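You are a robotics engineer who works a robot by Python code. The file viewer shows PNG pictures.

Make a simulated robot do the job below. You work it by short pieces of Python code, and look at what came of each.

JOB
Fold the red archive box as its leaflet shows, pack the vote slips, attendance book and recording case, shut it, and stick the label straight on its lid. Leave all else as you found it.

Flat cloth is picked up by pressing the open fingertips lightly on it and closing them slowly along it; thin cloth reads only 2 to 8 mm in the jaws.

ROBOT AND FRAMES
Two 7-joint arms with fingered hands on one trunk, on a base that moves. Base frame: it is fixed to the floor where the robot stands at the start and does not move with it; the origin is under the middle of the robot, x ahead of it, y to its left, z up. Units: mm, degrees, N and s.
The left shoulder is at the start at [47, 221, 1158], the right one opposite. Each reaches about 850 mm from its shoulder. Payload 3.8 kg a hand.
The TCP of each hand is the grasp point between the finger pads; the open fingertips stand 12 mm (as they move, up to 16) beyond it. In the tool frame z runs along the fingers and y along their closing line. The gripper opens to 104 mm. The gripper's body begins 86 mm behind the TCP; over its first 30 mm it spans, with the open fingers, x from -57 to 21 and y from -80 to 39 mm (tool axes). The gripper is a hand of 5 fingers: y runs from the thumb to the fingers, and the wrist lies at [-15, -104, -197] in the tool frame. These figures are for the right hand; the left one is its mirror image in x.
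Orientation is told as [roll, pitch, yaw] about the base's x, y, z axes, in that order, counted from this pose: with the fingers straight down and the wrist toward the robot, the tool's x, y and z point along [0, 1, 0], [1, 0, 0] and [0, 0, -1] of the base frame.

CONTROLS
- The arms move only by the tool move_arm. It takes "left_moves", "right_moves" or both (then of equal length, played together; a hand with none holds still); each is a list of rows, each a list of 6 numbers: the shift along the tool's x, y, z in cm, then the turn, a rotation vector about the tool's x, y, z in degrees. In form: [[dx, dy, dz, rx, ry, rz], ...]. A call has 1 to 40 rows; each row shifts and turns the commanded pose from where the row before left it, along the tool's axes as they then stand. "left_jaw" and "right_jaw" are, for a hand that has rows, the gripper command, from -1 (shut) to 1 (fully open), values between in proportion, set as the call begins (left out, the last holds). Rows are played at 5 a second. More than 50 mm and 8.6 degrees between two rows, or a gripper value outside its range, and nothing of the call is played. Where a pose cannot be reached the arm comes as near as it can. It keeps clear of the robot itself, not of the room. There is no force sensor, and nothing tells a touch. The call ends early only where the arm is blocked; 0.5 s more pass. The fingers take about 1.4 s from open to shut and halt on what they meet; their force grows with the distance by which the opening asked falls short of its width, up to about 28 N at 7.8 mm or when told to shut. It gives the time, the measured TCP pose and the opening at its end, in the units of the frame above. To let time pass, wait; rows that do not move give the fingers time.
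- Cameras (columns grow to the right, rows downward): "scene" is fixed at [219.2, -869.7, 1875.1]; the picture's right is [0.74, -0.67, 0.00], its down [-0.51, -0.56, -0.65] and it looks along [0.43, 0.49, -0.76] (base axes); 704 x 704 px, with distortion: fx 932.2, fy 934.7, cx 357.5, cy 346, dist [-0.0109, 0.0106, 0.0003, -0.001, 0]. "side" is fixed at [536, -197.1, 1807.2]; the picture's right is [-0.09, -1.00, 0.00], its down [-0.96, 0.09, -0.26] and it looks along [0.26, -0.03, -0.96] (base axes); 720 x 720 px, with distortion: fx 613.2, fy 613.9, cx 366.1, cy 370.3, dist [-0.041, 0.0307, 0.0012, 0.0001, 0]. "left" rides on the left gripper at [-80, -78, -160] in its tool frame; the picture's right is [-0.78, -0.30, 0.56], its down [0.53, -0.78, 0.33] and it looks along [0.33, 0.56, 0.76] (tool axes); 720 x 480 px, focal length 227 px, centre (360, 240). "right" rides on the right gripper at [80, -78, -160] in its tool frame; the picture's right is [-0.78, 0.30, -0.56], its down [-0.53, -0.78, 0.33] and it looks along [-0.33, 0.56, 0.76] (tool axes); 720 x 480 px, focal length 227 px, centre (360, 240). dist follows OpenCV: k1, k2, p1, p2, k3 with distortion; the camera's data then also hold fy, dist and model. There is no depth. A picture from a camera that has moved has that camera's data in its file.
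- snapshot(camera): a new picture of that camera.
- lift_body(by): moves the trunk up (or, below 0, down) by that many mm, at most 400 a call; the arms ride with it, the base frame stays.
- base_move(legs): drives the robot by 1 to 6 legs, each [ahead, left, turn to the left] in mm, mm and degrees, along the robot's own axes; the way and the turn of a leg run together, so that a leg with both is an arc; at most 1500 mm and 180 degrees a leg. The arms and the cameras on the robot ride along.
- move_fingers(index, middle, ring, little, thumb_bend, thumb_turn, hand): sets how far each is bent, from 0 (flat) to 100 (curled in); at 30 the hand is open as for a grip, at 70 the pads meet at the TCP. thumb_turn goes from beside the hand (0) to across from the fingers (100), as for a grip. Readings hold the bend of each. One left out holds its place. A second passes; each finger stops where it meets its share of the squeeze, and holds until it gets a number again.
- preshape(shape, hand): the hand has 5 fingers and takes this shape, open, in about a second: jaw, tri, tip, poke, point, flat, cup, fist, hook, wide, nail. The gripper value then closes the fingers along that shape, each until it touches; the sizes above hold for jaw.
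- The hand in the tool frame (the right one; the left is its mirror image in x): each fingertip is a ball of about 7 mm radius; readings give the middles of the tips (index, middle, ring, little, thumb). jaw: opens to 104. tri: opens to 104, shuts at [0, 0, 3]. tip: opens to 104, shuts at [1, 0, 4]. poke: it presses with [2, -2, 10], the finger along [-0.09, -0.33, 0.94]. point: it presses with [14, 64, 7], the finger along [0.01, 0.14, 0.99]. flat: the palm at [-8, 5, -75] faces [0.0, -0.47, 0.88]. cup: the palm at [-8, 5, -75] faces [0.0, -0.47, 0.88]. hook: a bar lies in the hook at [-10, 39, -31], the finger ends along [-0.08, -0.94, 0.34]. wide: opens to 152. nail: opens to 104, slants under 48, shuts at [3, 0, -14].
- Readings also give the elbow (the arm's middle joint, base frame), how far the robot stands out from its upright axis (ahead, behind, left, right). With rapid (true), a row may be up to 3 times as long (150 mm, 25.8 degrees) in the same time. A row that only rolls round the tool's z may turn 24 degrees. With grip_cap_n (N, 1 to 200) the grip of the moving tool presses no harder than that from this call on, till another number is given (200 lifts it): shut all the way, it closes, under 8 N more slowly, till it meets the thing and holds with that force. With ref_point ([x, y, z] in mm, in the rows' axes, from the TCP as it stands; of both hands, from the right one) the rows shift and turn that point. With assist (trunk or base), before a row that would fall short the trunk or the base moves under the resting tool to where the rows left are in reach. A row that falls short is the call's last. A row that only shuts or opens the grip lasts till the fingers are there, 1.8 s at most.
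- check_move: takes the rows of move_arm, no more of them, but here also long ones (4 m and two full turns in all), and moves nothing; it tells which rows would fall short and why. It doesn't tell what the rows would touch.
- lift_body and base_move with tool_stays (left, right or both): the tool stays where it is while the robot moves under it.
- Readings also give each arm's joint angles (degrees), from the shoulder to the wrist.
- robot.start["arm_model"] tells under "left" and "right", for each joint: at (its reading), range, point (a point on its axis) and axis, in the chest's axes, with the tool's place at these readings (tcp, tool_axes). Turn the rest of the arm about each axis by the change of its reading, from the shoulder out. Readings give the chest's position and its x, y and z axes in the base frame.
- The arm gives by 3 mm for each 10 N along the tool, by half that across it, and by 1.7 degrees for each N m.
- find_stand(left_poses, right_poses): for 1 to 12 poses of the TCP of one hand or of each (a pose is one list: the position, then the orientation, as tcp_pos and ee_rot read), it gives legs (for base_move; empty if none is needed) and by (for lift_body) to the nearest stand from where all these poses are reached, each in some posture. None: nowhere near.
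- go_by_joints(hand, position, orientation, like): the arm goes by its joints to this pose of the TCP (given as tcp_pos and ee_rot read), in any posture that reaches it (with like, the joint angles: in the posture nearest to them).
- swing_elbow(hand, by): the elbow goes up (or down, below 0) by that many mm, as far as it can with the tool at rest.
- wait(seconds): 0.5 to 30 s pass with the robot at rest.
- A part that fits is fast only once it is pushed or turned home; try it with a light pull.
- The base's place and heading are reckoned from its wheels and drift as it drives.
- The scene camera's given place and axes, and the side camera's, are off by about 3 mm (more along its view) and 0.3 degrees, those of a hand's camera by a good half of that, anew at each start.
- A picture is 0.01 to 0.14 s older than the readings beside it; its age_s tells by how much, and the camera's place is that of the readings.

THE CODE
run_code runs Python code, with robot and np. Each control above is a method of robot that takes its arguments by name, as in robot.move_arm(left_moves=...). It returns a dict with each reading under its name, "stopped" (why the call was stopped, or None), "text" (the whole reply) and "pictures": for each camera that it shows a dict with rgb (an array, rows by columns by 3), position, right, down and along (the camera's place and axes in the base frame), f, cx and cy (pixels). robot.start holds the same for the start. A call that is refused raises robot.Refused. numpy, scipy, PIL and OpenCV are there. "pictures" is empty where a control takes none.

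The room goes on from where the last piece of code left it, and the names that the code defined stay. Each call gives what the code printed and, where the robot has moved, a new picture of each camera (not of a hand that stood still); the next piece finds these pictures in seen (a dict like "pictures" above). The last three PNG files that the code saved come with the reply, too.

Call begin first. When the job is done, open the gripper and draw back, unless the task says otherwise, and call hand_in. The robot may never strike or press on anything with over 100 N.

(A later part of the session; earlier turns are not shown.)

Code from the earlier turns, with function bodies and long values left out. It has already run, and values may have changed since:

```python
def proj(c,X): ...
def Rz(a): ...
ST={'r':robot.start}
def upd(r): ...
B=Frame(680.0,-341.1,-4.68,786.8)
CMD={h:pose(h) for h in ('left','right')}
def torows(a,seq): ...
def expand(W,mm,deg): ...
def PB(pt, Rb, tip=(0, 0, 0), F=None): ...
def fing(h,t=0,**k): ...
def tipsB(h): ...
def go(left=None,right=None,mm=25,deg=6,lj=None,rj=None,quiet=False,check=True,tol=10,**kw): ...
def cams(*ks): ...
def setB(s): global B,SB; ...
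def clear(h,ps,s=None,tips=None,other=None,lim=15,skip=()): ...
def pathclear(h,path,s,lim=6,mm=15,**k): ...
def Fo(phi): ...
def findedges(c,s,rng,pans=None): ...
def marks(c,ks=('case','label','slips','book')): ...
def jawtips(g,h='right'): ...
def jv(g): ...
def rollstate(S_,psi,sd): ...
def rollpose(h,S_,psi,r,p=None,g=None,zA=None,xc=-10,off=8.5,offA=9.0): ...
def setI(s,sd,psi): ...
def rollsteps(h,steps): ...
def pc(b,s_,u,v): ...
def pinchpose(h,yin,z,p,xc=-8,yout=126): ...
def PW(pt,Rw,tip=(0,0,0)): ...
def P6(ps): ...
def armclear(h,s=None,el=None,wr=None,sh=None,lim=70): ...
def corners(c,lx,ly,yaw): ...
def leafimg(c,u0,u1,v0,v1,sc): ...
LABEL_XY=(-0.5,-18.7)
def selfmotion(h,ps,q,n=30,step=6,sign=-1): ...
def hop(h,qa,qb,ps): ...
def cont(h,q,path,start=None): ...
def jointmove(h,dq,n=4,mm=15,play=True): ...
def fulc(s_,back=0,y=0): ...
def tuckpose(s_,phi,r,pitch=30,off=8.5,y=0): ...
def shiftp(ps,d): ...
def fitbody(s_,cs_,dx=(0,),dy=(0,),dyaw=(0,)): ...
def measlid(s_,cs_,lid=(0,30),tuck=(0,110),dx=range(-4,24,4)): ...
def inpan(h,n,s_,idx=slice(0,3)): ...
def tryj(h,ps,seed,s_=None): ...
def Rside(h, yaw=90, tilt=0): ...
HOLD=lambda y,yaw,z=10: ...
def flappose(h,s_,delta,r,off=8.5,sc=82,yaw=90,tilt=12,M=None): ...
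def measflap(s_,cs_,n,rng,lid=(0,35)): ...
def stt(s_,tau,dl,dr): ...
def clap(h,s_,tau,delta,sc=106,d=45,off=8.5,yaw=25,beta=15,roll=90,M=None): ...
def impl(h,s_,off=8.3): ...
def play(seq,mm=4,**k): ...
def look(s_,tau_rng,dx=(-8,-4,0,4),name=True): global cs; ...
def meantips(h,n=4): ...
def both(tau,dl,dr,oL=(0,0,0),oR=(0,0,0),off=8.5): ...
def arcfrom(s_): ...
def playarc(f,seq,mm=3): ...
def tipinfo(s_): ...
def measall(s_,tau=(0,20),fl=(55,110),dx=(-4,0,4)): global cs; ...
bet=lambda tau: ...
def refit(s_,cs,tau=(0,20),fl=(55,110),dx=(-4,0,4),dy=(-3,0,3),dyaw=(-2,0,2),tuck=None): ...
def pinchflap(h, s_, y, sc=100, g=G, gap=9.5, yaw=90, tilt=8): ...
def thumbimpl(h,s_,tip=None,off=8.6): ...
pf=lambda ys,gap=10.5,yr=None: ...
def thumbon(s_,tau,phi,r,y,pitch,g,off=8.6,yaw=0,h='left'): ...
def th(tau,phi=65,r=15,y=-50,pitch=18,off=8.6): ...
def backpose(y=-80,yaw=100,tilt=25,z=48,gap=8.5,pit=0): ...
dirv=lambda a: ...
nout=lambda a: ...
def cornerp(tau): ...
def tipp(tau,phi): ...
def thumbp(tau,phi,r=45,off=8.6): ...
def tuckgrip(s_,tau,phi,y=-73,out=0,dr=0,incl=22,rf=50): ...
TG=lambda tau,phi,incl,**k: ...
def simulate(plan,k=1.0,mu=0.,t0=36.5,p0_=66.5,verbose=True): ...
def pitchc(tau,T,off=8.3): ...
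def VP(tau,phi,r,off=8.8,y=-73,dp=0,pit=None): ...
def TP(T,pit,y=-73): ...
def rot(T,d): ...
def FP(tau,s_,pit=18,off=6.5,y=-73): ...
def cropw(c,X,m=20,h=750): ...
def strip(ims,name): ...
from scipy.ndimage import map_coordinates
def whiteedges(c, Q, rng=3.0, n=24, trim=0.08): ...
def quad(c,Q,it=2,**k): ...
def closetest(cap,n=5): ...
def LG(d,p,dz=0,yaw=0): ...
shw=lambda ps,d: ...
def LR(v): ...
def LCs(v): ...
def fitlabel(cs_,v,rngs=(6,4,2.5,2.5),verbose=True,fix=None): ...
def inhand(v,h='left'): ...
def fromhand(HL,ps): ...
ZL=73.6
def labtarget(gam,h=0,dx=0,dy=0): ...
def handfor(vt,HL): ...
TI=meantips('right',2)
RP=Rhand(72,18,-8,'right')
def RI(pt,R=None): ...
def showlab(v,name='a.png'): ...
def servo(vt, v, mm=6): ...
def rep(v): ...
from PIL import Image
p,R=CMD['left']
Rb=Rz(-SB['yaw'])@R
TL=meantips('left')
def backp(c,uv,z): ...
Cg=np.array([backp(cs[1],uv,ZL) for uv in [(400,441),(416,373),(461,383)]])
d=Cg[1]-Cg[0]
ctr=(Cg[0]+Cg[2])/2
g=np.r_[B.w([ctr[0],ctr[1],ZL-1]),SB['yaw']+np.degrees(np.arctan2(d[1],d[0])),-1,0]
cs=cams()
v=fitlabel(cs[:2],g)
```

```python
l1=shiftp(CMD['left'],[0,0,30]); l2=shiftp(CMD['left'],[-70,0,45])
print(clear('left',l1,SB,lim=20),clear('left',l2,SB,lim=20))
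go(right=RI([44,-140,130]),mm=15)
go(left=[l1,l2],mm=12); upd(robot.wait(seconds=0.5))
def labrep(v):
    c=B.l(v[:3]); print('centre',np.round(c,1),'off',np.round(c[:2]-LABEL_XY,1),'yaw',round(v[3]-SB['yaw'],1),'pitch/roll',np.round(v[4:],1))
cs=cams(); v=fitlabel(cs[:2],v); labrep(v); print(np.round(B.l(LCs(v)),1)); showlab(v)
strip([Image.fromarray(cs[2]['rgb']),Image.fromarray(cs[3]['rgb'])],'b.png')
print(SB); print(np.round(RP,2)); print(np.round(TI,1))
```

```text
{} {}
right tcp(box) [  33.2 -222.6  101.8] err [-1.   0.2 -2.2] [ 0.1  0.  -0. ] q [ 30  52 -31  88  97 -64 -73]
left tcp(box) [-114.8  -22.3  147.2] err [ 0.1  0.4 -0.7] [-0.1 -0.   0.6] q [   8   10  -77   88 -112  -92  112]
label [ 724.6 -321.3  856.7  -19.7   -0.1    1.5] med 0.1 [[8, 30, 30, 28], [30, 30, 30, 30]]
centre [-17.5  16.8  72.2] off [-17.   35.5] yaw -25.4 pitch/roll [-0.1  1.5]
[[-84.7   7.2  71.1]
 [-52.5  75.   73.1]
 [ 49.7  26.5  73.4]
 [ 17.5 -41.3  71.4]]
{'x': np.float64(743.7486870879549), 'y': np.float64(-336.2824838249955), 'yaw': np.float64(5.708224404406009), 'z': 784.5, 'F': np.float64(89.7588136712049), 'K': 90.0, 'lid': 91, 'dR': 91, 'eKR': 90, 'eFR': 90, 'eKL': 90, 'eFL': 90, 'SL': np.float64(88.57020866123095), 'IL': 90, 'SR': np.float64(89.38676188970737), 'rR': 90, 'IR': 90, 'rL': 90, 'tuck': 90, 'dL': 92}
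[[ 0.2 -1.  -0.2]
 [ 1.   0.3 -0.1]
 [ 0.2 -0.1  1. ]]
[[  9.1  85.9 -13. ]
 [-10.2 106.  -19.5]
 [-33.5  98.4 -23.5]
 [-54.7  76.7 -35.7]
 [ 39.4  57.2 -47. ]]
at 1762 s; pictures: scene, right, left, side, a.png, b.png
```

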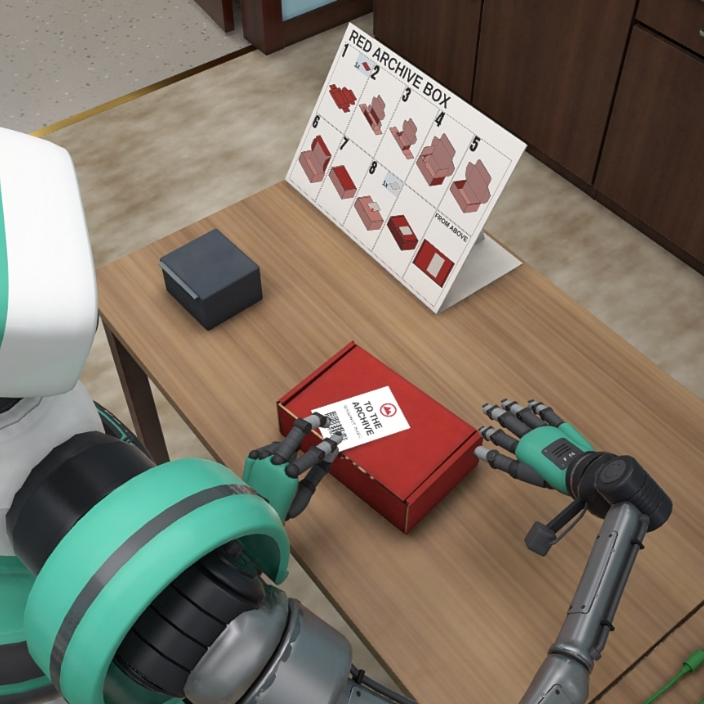

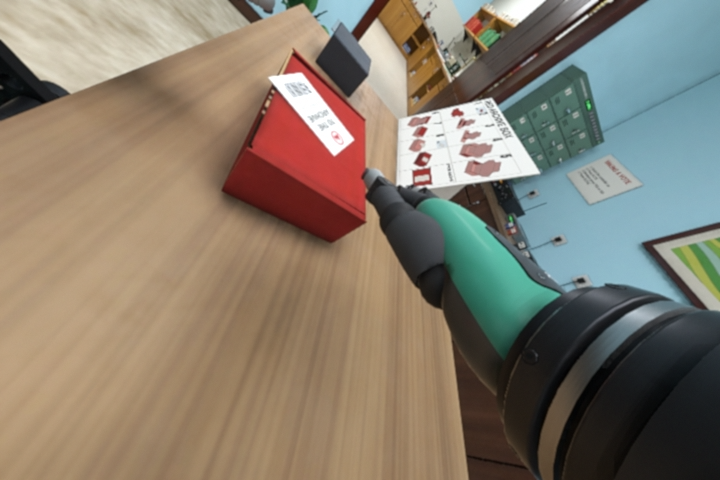

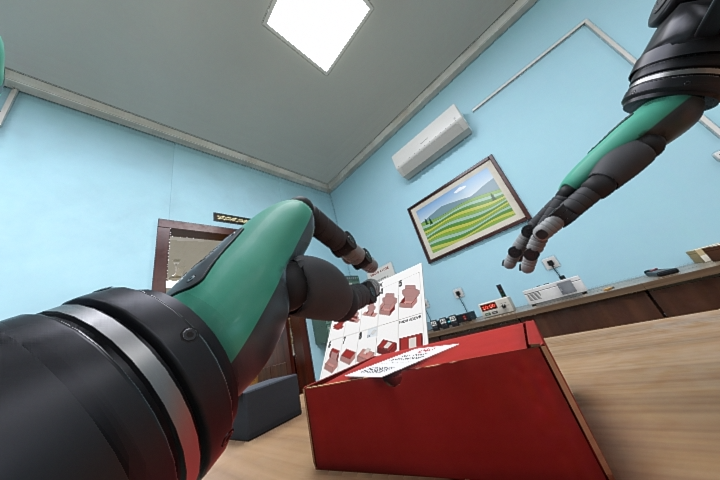

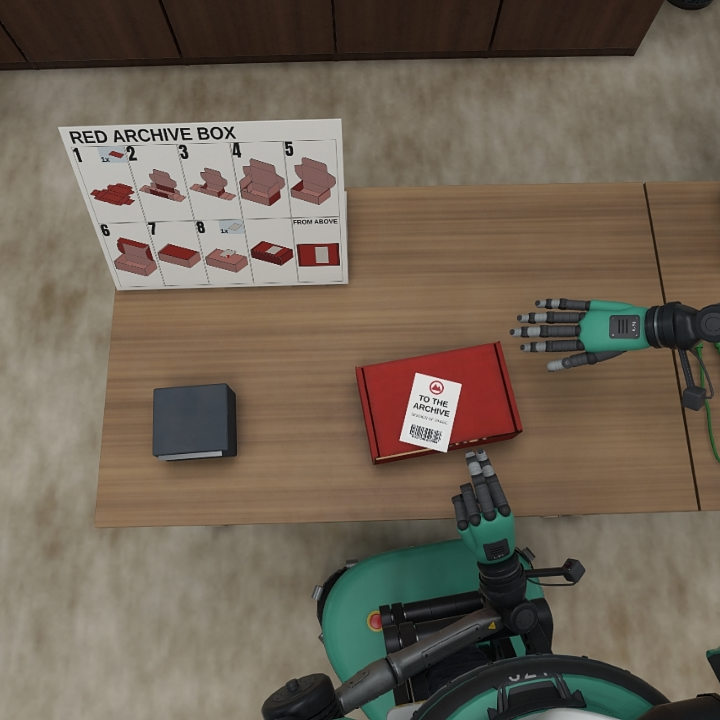

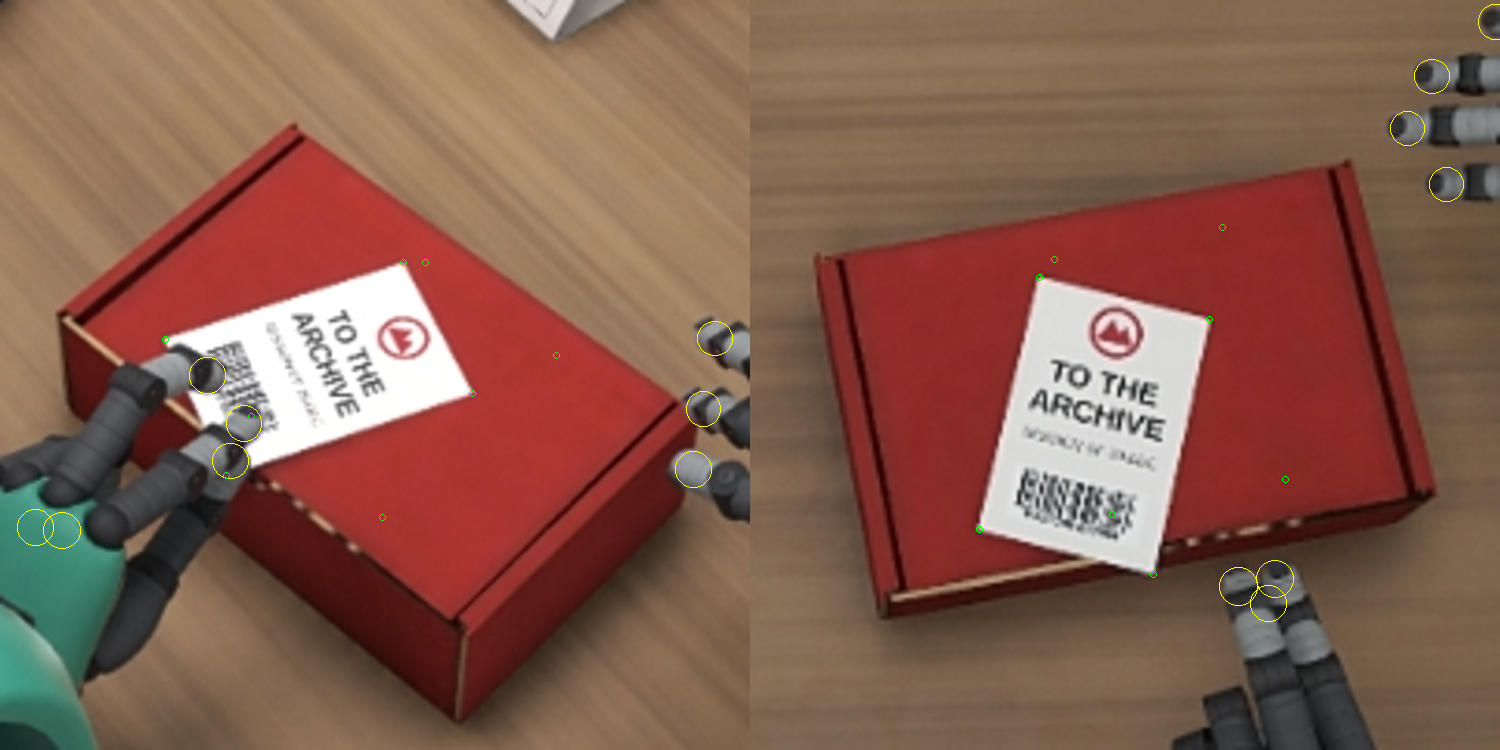

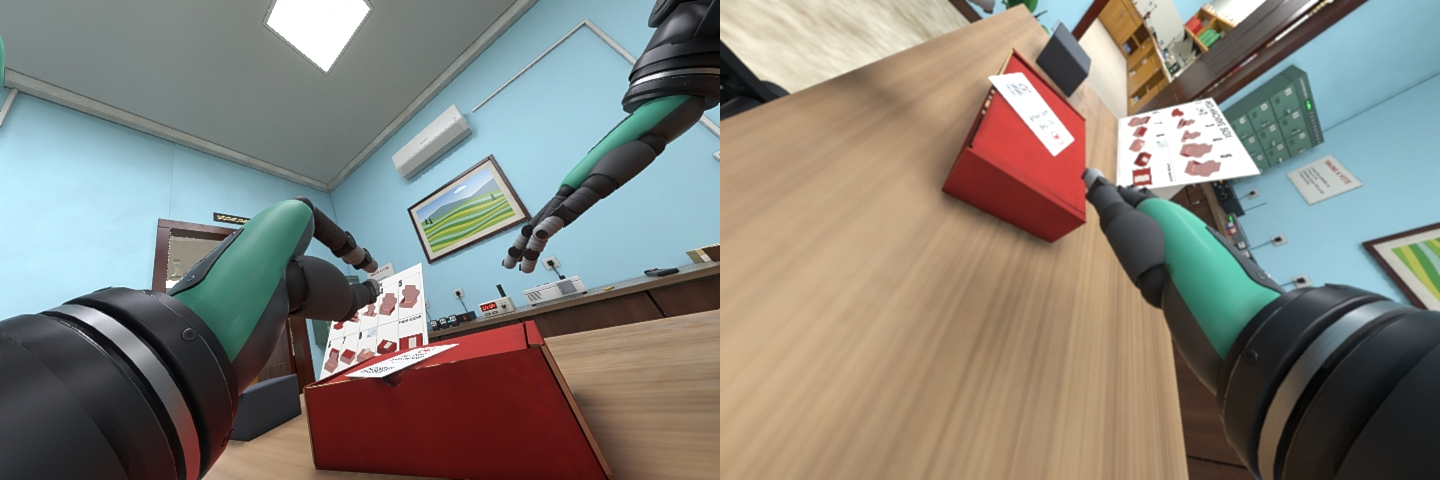

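```python
l3=shiftp(CMD['left'],[10,170,20]); print(clear('left',l3,SB,lim=30))
print(robot.check_move(left_moves=torows(CMD['left'],expand({'left':[l3]},25,6)['left']))['text'][:300])
fing('right',1.0,index=24)
T24=meantips('right',2); print(np.round(T24,1))
for p in ([-97,17,110],[-97,17,73],[-84,8,73]):
    ps=PB(p,RP,T24[0]); print(p,clear('right',ps,SB,lim=20,tips=T24,other=l3)); print(np.round(B.l(ps[0]+T24@ps[1].T),0).tolist())
```

```text
{}
every row is in reach
left fingertips at the last pose, as now bent (base frame): [[633.0, -202.0, 965.0], [630.0, -183.0, 981.0], [554.0, -186.0, 953.0], [548.0, -176.0, 950.0], [626.0, -201.0, 945.0]]
[[  7.1  68.   -0.4]
 [-10.2 106.  -19.5]
 [-31.7  98.3 -23.9]
 [-54.7  76.7 -35.7]
 [ 39.4  57.2 -47. ]]
[-97, 17, 110] {}
[[-97.0, 17.0, 110.0], [-75.0, 46.0, 137.0], [-57.0, 33.0, 143.0], [-42.0, 4.0, 154.0], [-138.0, 9.0, 149.0]]
[-97, 17, 73] {'F': ('tip0', 14.4), 'lid': ('tip0', 16.9), 'tuck': ('tip0', 16.9)}
[[-97.0, 17.0, 73.0], [-75.0, 46.0, 100.0], [-57.0, 33.0, 106.0], [-42.0, 4.0, 117.0], [-138.0, 9.0, 112.0]]
[-84, 8, 73] {'F': ('tip0', 1.6), 'lid': ('tip0', 4.1), 'tuck': ('tip0', 4.1)}
[[-84.0, 8.0, 73.0], [-62.0, 37.0, 100.0], [-44.0, 24.0, 106.0], [-29.0, -5.0, 117.0], [-125.0, 0.0, 112.0]]
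at 1765 s; pictures: scene, right, side
```

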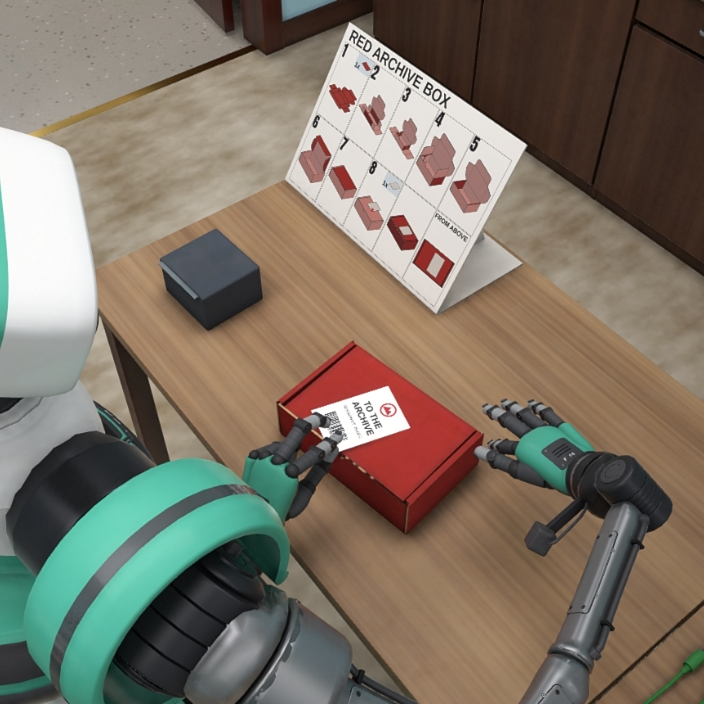

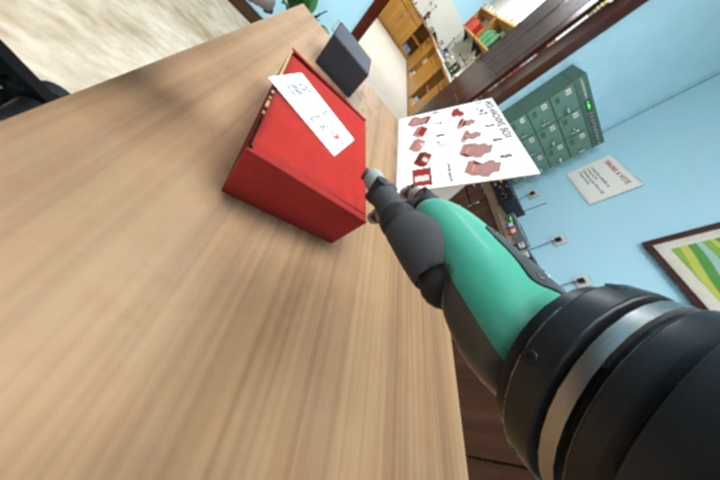

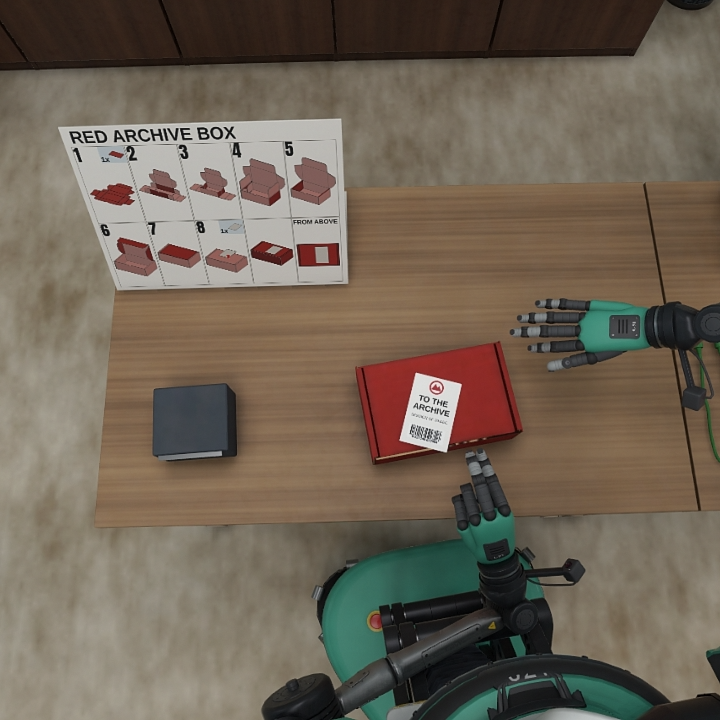

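```python
go(left=l3,mm=25)
R24=lambda p: PB(p,RP,T24[0])
path=[R24([-40,-100,125]),R24([-100,18,110]),R24([-100,18,73])]
pathclear('right',path,SB,lim=15,tips=T24)
go(right=path[:2],mm=20); go(right=path[2],mm=8); upd(robot.wait(seconds=0.5))
print(np.round(tipsB('right')[0],1))
cs=cams(); v=fitlabel(cs[:2],v); labrep(v); showlab(v)
strip([Image.fromarray(cs[2]['rgb']),Image.fromarray(cs[3]['rgb'])],'b.png')
```

```text
left tcp(box) [-106.5  146.3  165.1] err [-1.6 -1.  -2.8] [-0.1  0.   0.4] q [   4   42  -71  112 -106  -91  120]
path {} reach 336 475
right tcp(box) [-108.9  -48.8   97.4] err [ 0.6 -0.  -1.6] [-0.  0. -0.] q [ 16  54 -40 126  65 -48 -34]
right tcp(box) [-110.3  -49.1   60.3] err [-0.7 -0.3 -1.7] [-0.  0. -0.] q [ 14  52 -43 121  64 -44 -38]
[-100.7   17.8   71.5]
label [ 724.8 -321.1  856.4  -19.8   -0.2    1.5] med 0.1 [[4, 30, 30, 12], [15, 30, 30, 16]]
centre [-17.4  17.   71.9] off [-16.9  35.7] yaw -25.5 pitch/roll [-0.2  1.5]
at 1772 s; pictures: scene, right, left, side, a.png, b.png
```

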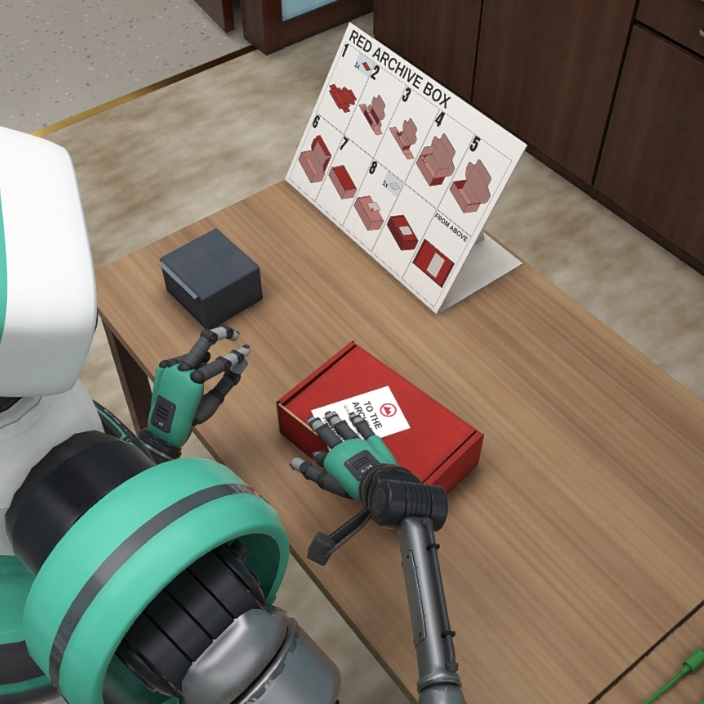

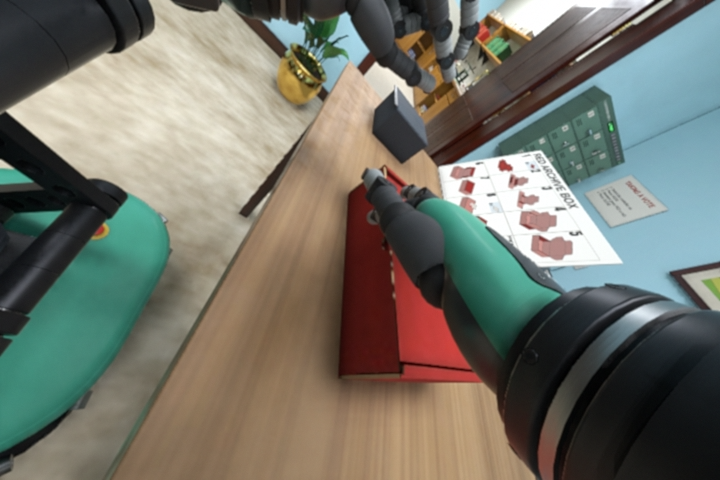

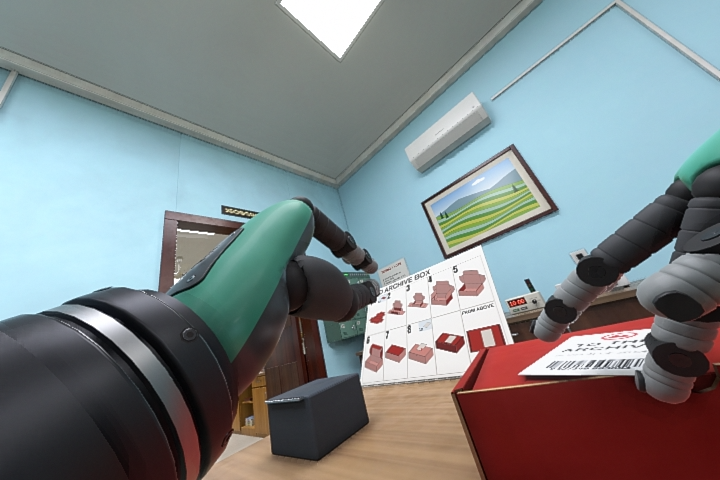

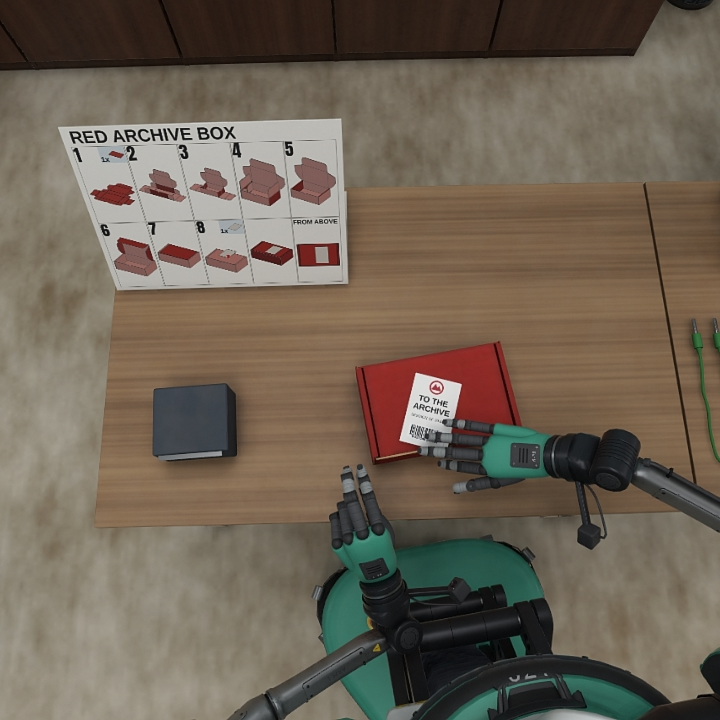

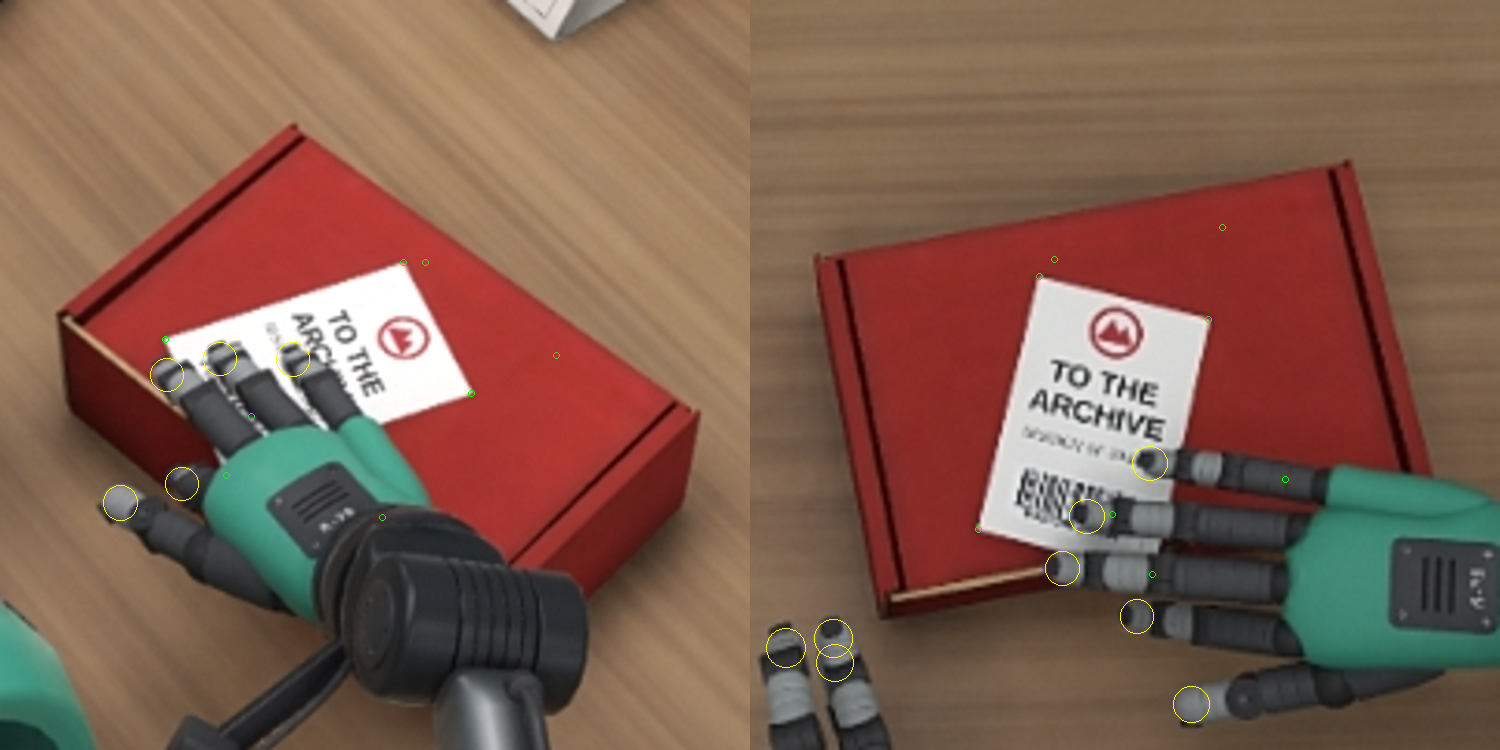

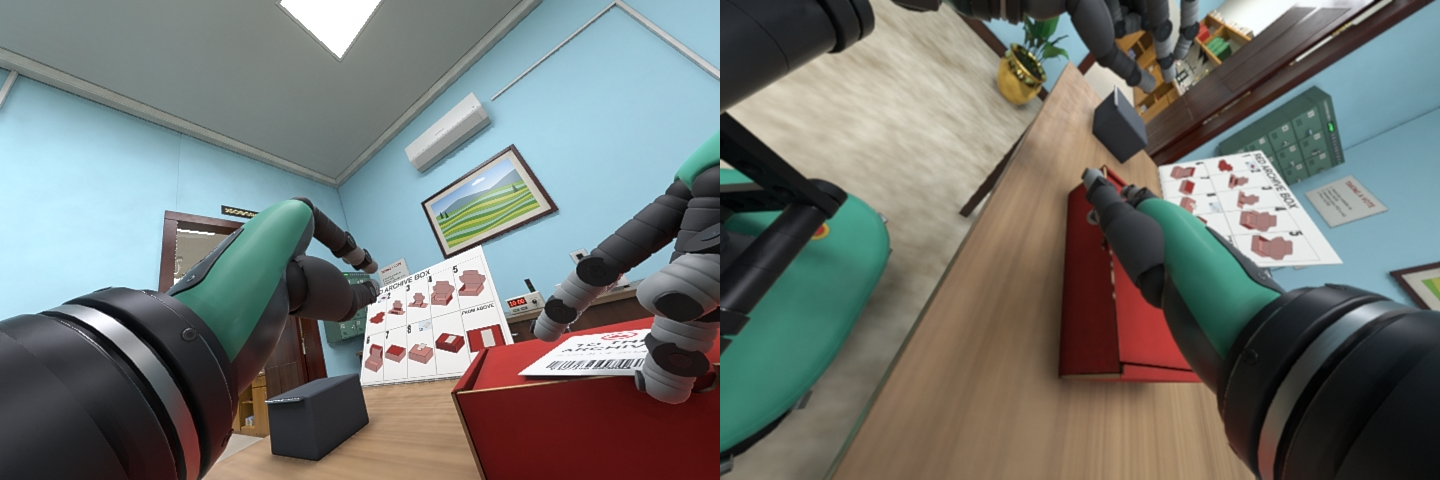

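```python
go(right=[R24([-92,17,73.5]),R24([-84.5,9,73.5])],mm=2.5); upd(robot.wait(seconds=0.5))
print(np.round(tipsB('right')[0],1))
cs=cams(); v=fitlabel(cs[:2],v); labrep(v); showlab(v)
Image.fromarray(cs[2]['rgb'][280:440,440:720]).resize((1400,800),Image.LANCZOS).save('b.png')
```

```text
right tcp(box) [-93.5 -57.1  60.7] err [ 0.6  0.7 -1.8] [-0.  0. -0.] q [ 16  52 -42 118  68 -45 -41]
[-84.    9.8  71.5]
label [ 729.6 -322.1  856.7  -17.4   -0.5    1. ] med 0.1 [[25, 30, 30, 8], [12, 30, 30, 12]]
centre [-12.7  15.5  72.2] off [-12.2  34.2] yaw -23.1 pitch/roll [-0.5  1. ]
at 1775 s; pictures: scene, right, side, a.png, b.png
```

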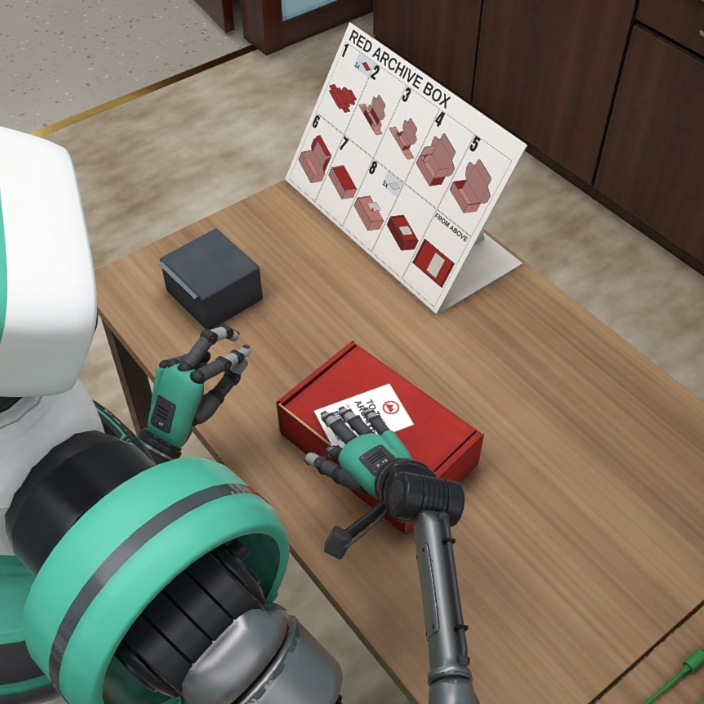

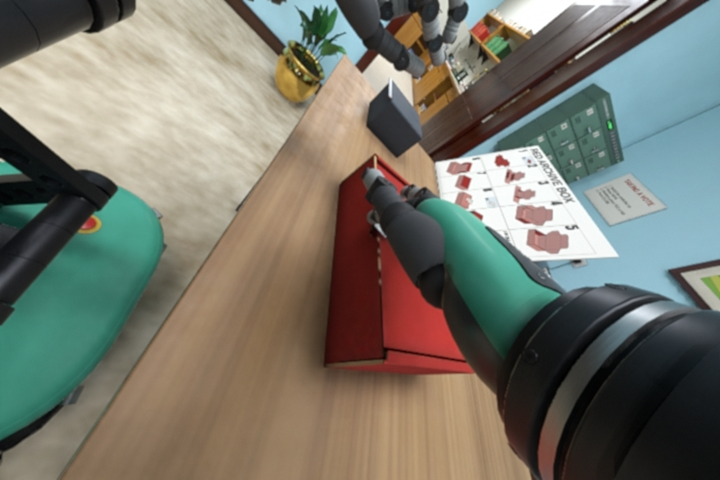

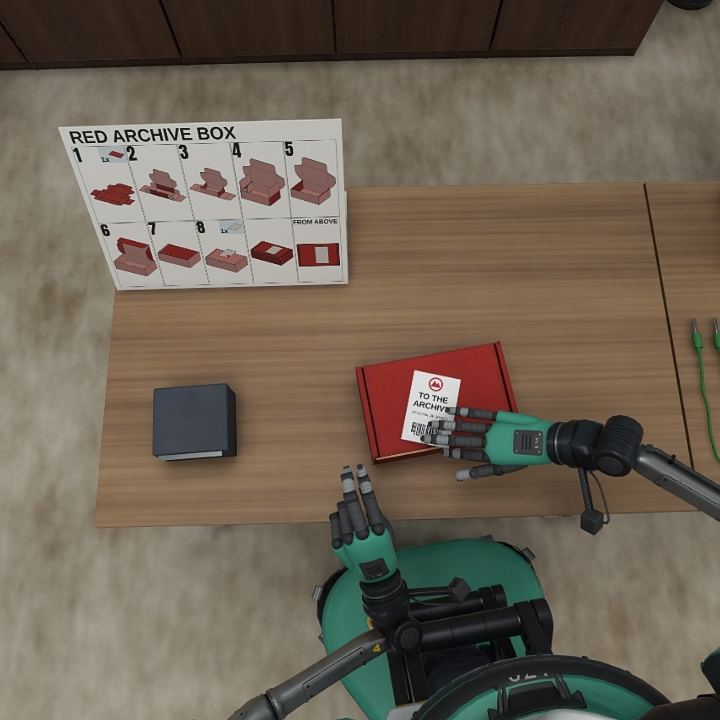

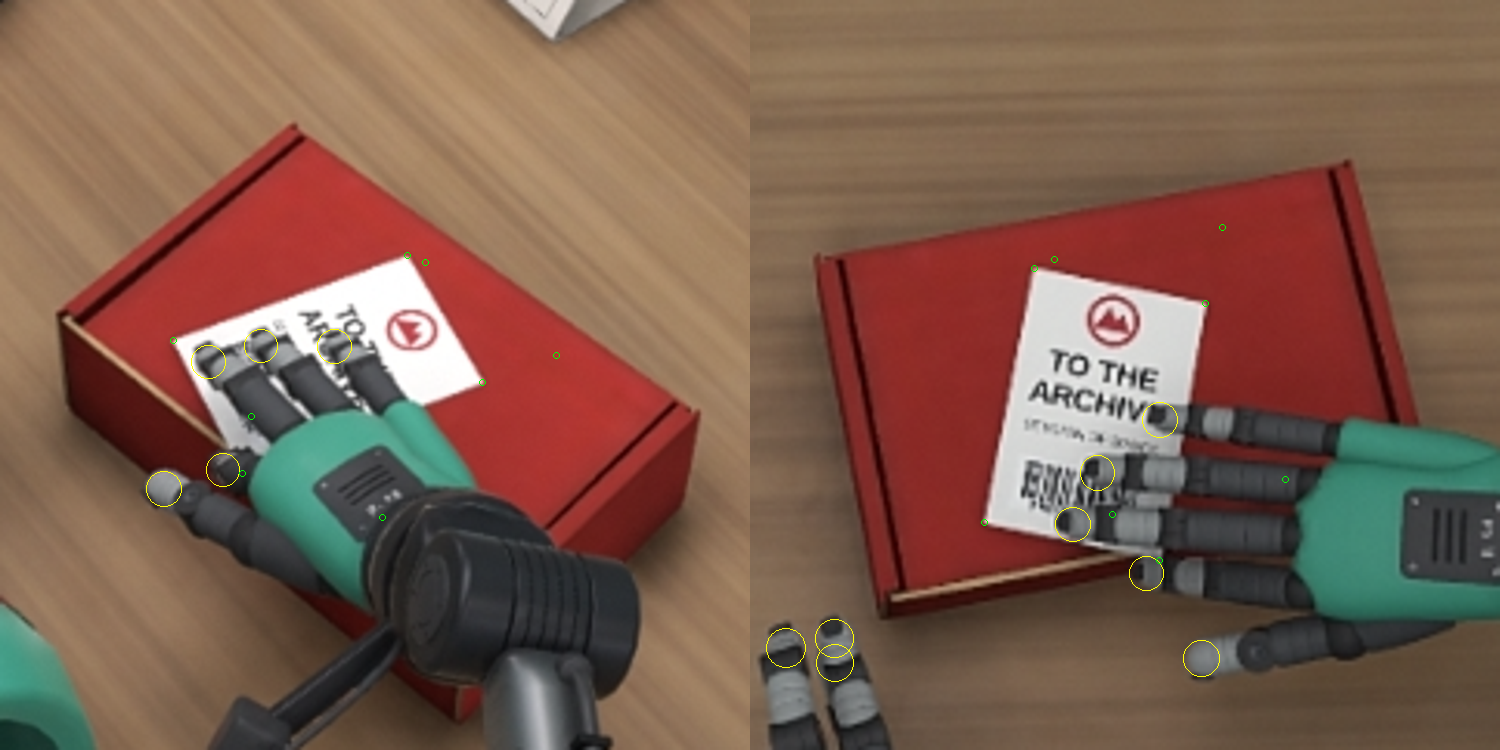

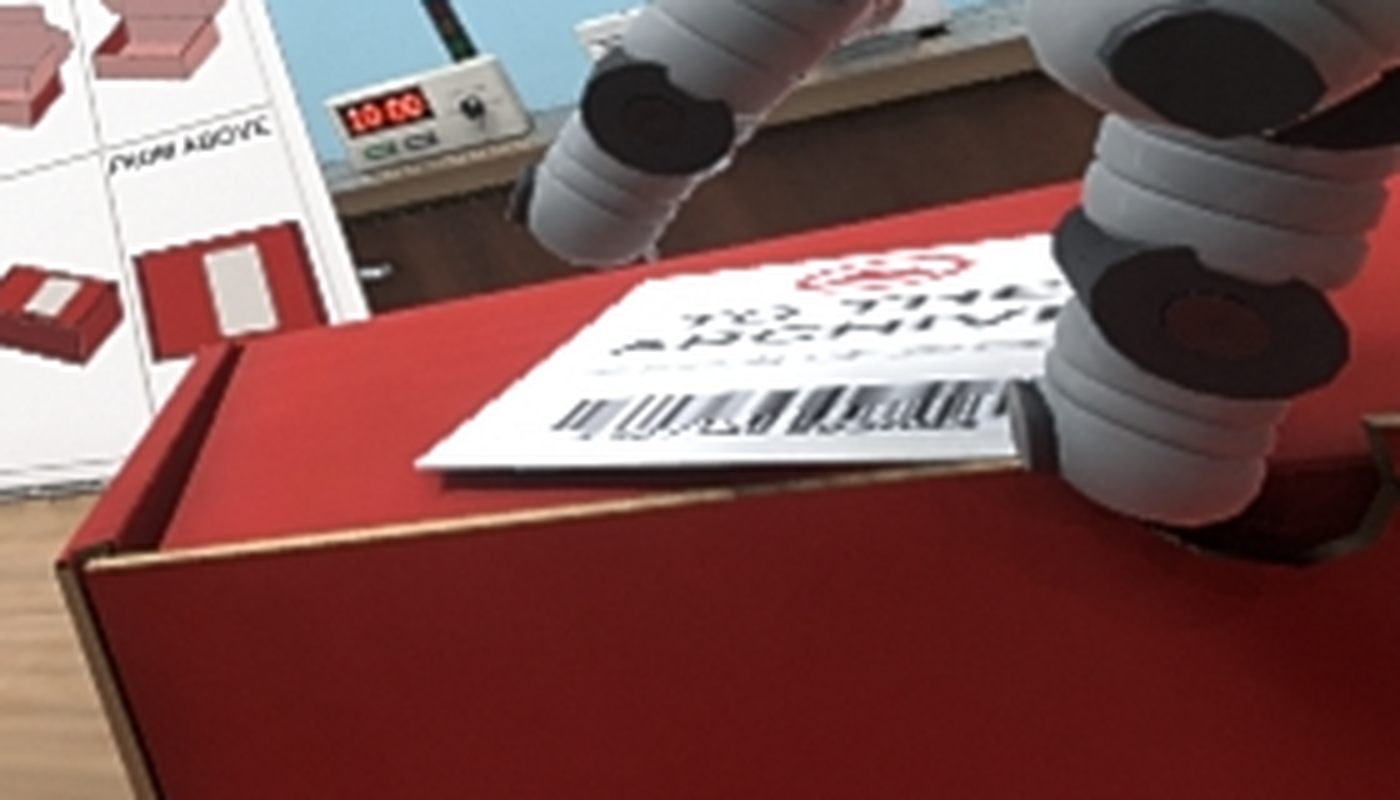

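```python
def lab2(v):
    c=B.l(v[:3]); return np.array([c[0],c[1],v[3]-SB['yaw']])
def R2(t): t=np.radians(t); return np.array([[np.cos(t),-np.sin(t)],[np.sin(t),np.cos(t)]])
def findlab(cs_,v,span=(30,40,20)):
    s=lab2(v); hx,hy=56.5,37.5
    def ring(m):
        t=np.linspace(-1,1,9); return np.r_[np.c_[t*(hx+m),0*t+hy+m],np.c_[t*(hx+m),0*t-hy-m],np.c_[0*t+hx+m,t*(hy+m)],np.c_[0*t-hx-m,t*(hy+m)]]
    Pi,Po=ring(-2.5),ring(3)
    gx,gy=np.meshgrid(np.arange(-130,131.),np.arange(-160,161.),indexing='ij')
    Wm=np.zeros(gx.shape); Rm=np.zeros(gx.shape)
    for c in cs_:
        uv=proj(c,B.w(np.c_[gx.ravel(),gy.ravel(),np.full(gx.size,72.5)]))
        I=np.stack([map_coordinates(c['rgb'][...,k].astype(float),[uv[:,1],uv[:,0]],order=1) for k in range(3)],1)
        Wm+=(I.min(1)>165).reshape(gx.shape); Rm+=((I[:,0]>1.8*I[:,1])&(I[:,0]>60)).reshape(gx.shape)
    Sm=Wm-Rm; best=(-1e9,)
    dx,dy=np.meshgrid(np.arange(-span[0],span[0]+1,1.5),np.arange(-span[1],span[1]+1,1.5),indexing='ij'); C=np.c_[dx.ravel(),dy.ravel()]+s[:2]
    for th in s[2]+np.arange(-span[2],span[2]+.1,1.5):
        def val(P):
            Q=np.rint(C[:,None]+(P@R2(th).T)[None]+[130,160]).astype(int); return Sm[Q[...,0].clip(0,260),Q[...,1].clip(0,320)].sum(1)
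        sc=val(Pi)-val(Po); i=sc.argmax()
        if sc[i]>best[0]: best=(sc[i],C[i],th)
    g=np.r_[B.w([*best[1],72.3]),SB['yaw']+best[2],-0.8,0.3]
    return fitlabel(cs_,g,rngs=(4,2.5,2.5))
def look(show=True):
    global cs,v
    cs=cams(); v=findlab(cs[:2],v); labrep(v)
    if show:
        showlab(v); Image.fromarray(cs[2]['rgb'][280:440,440:720]).resize((1400,800),Image.LANCZOS).save('b.png')
go(right=[R24([-92,13,73.5]),R24([-94,14,100])],mm=8,quiet=True)
fing('right',1.0,index=10)
go(right=[RI([-90,15,95]),RI([-90,15,79.3])],mm=8,quiet=True)
go(right=RI([-71,5.5,79.3]),mm=2.5); upd(robot.wait(seconds=0.5))
print(np.round(tipsB('right')[0],1)); look()
```

```text
right tcp(box) [-80.4 -77.5  53.6] err [ 0.5 -0.2  0.3] [-0.  0. -0.] q [ 16  53 -42 115  73 -44 -47]
[-71.8   4.5  78.7]
label [ 729.5 -322.1  856.8  -17.4   -0.5    0.7] med 0.1 [[26, 30, 30, 5], [26, 30, 30, 13]]
centre [-12.7  15.6  72.3] off [-12.2  34.3] yaw -23.1 pitch/roll [-0.5  0.7]
at 1784 s; pictures: scene, right, side, a.png, b.png
```

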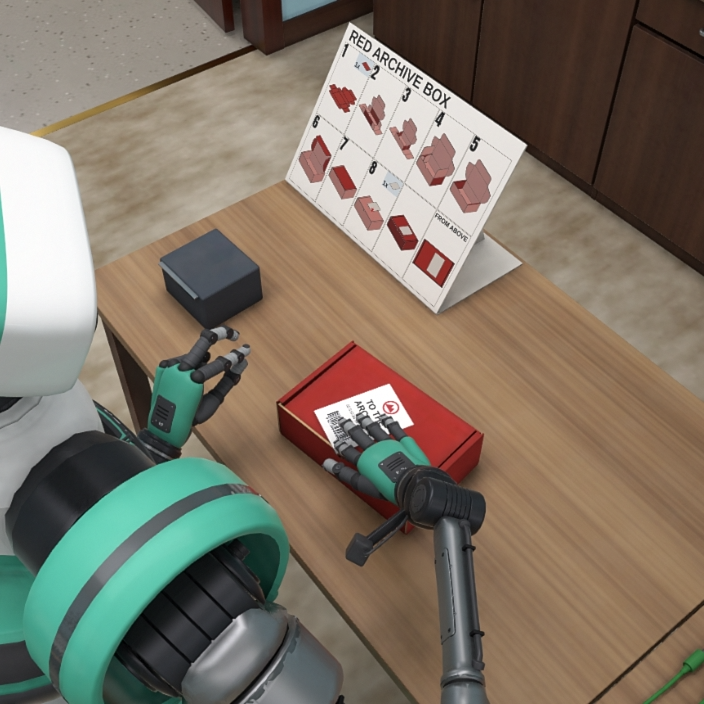

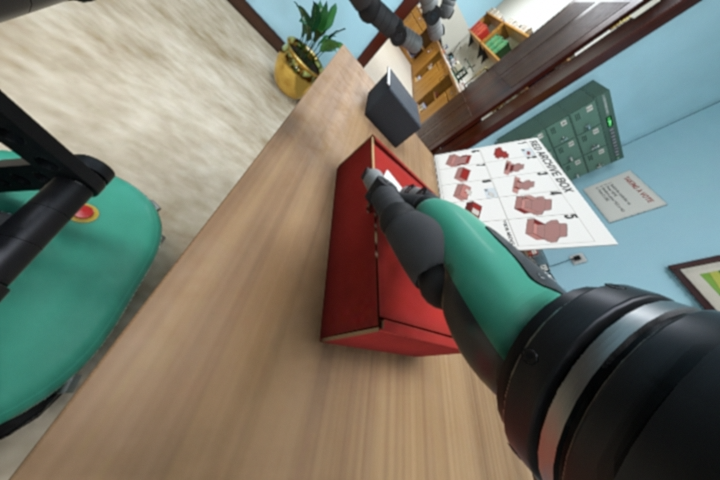

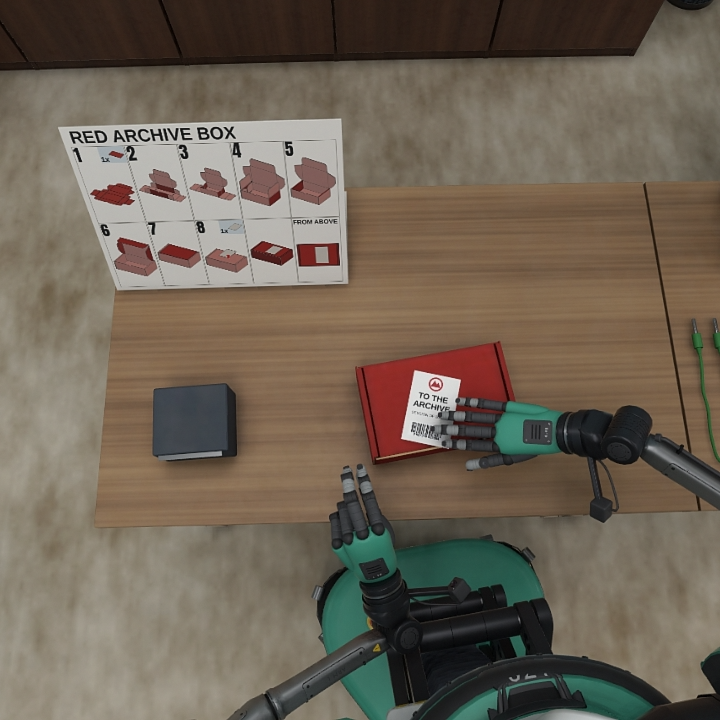

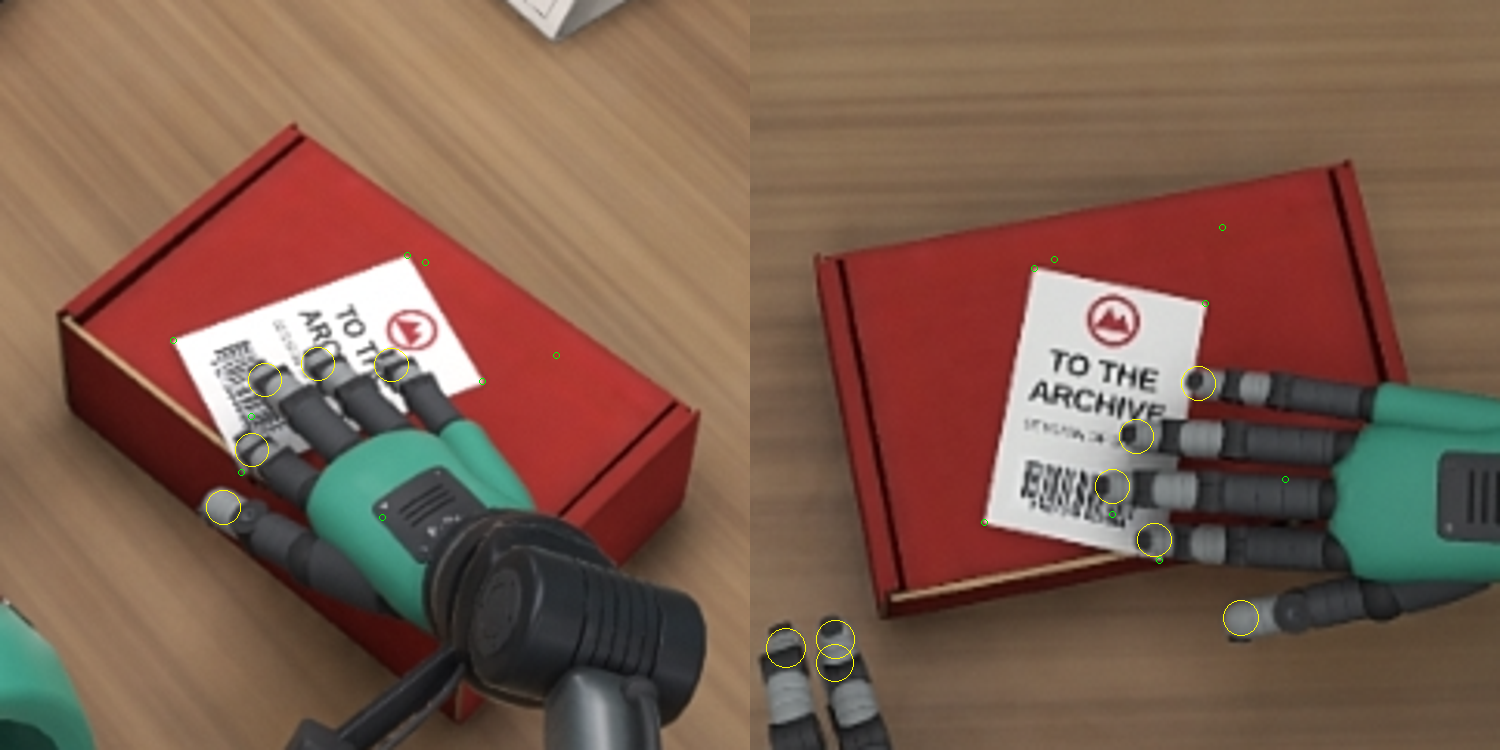

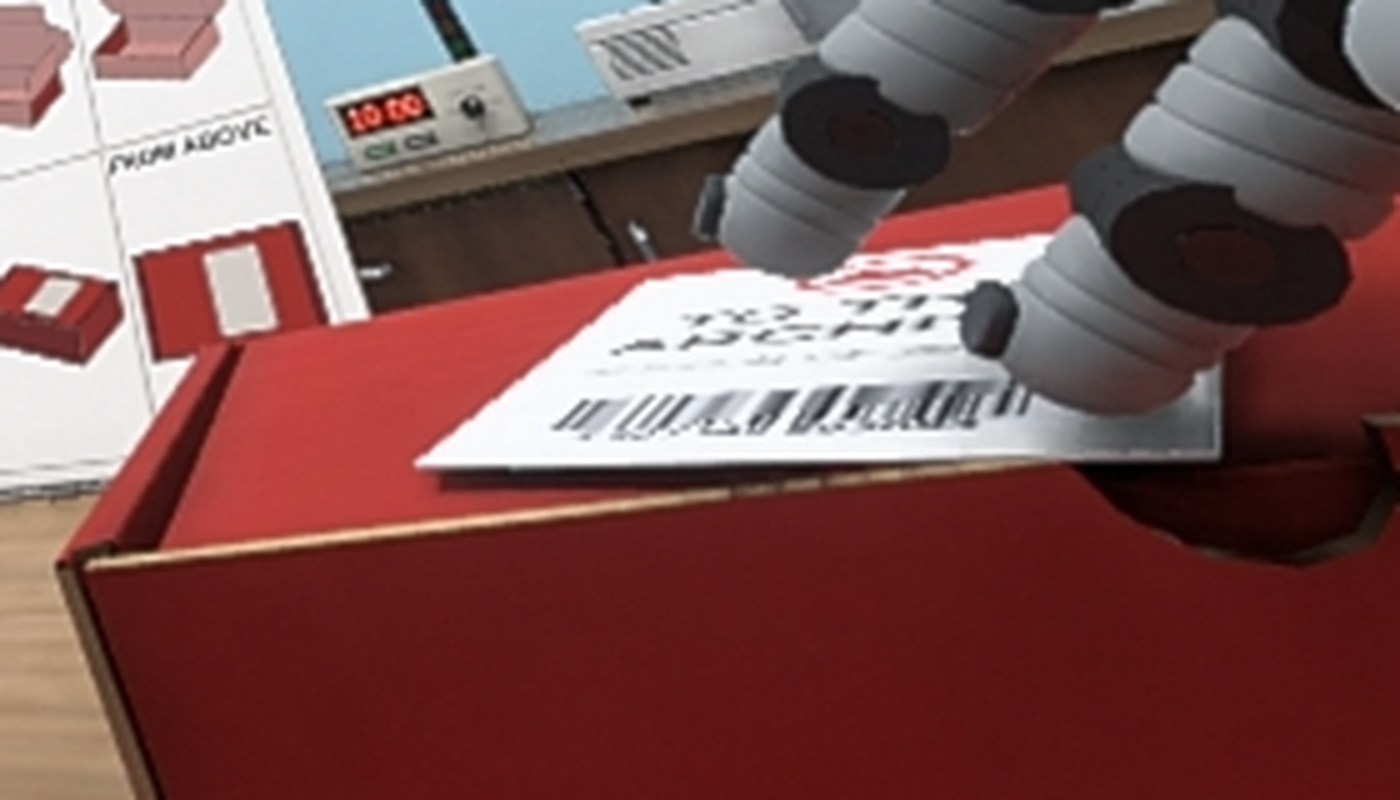

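```python
s0=lab2(v); zprev=79.3
for z in (78.5,77.7,76.9,76.1):
    go(right=[RI([-75,7.5,zprev+3]),RI([-88,14,zprev+3]),RI([-88,14,z])],mm=6,quiet=True)
    go(right=RI([-73,6.5,z]),mm=2.5,quiet=True); upd(robot.wait(seconds=0.5)); zprev=z
    print(z,np.round(tipsB('right')[0],1)); look()
    if np.linalg.norm(lab2(v)-s0)>1: break
```

```text
78.5 [-74.1   5.5  77.5]
label [ 729.5 -322.   857.   -17.4   -0.5    0.3] med 0.1 [[24, 30, 30, 6], [24, 30, 30, 14]]
centre [-12.7  15.6  72.5] off [-12.2  34.3] yaw -23.1 pitch/roll [-0.5  0.3]
77.7 [-73.3   4.9  75.3]
label [ 730.2 -322.1  856.8  -17.1   -0.6    0.9] med 0.1 [[24, 30, 30, 6], [24, 30, 30, 14]]
centre [-12.1  15.5  72.3] off [-11.6  34.2] yaw -22.8 pitch/roll [-0.6  0.9]
76.9 [-75.5   4.9  75.8]
label [ 731.8 -322.4  855.7  -16.8   -1.8    0.8] med 0.1 [[23, 30, 30, 7], [24, 30, 30, 15]]
centre [-10.5  15.   71.2] off [-10.   33.7] yaw -22.5 pitch/roll [-1.8  0.8]
at 1796 s; pictures: scene, right, side, a.png, b.png
```

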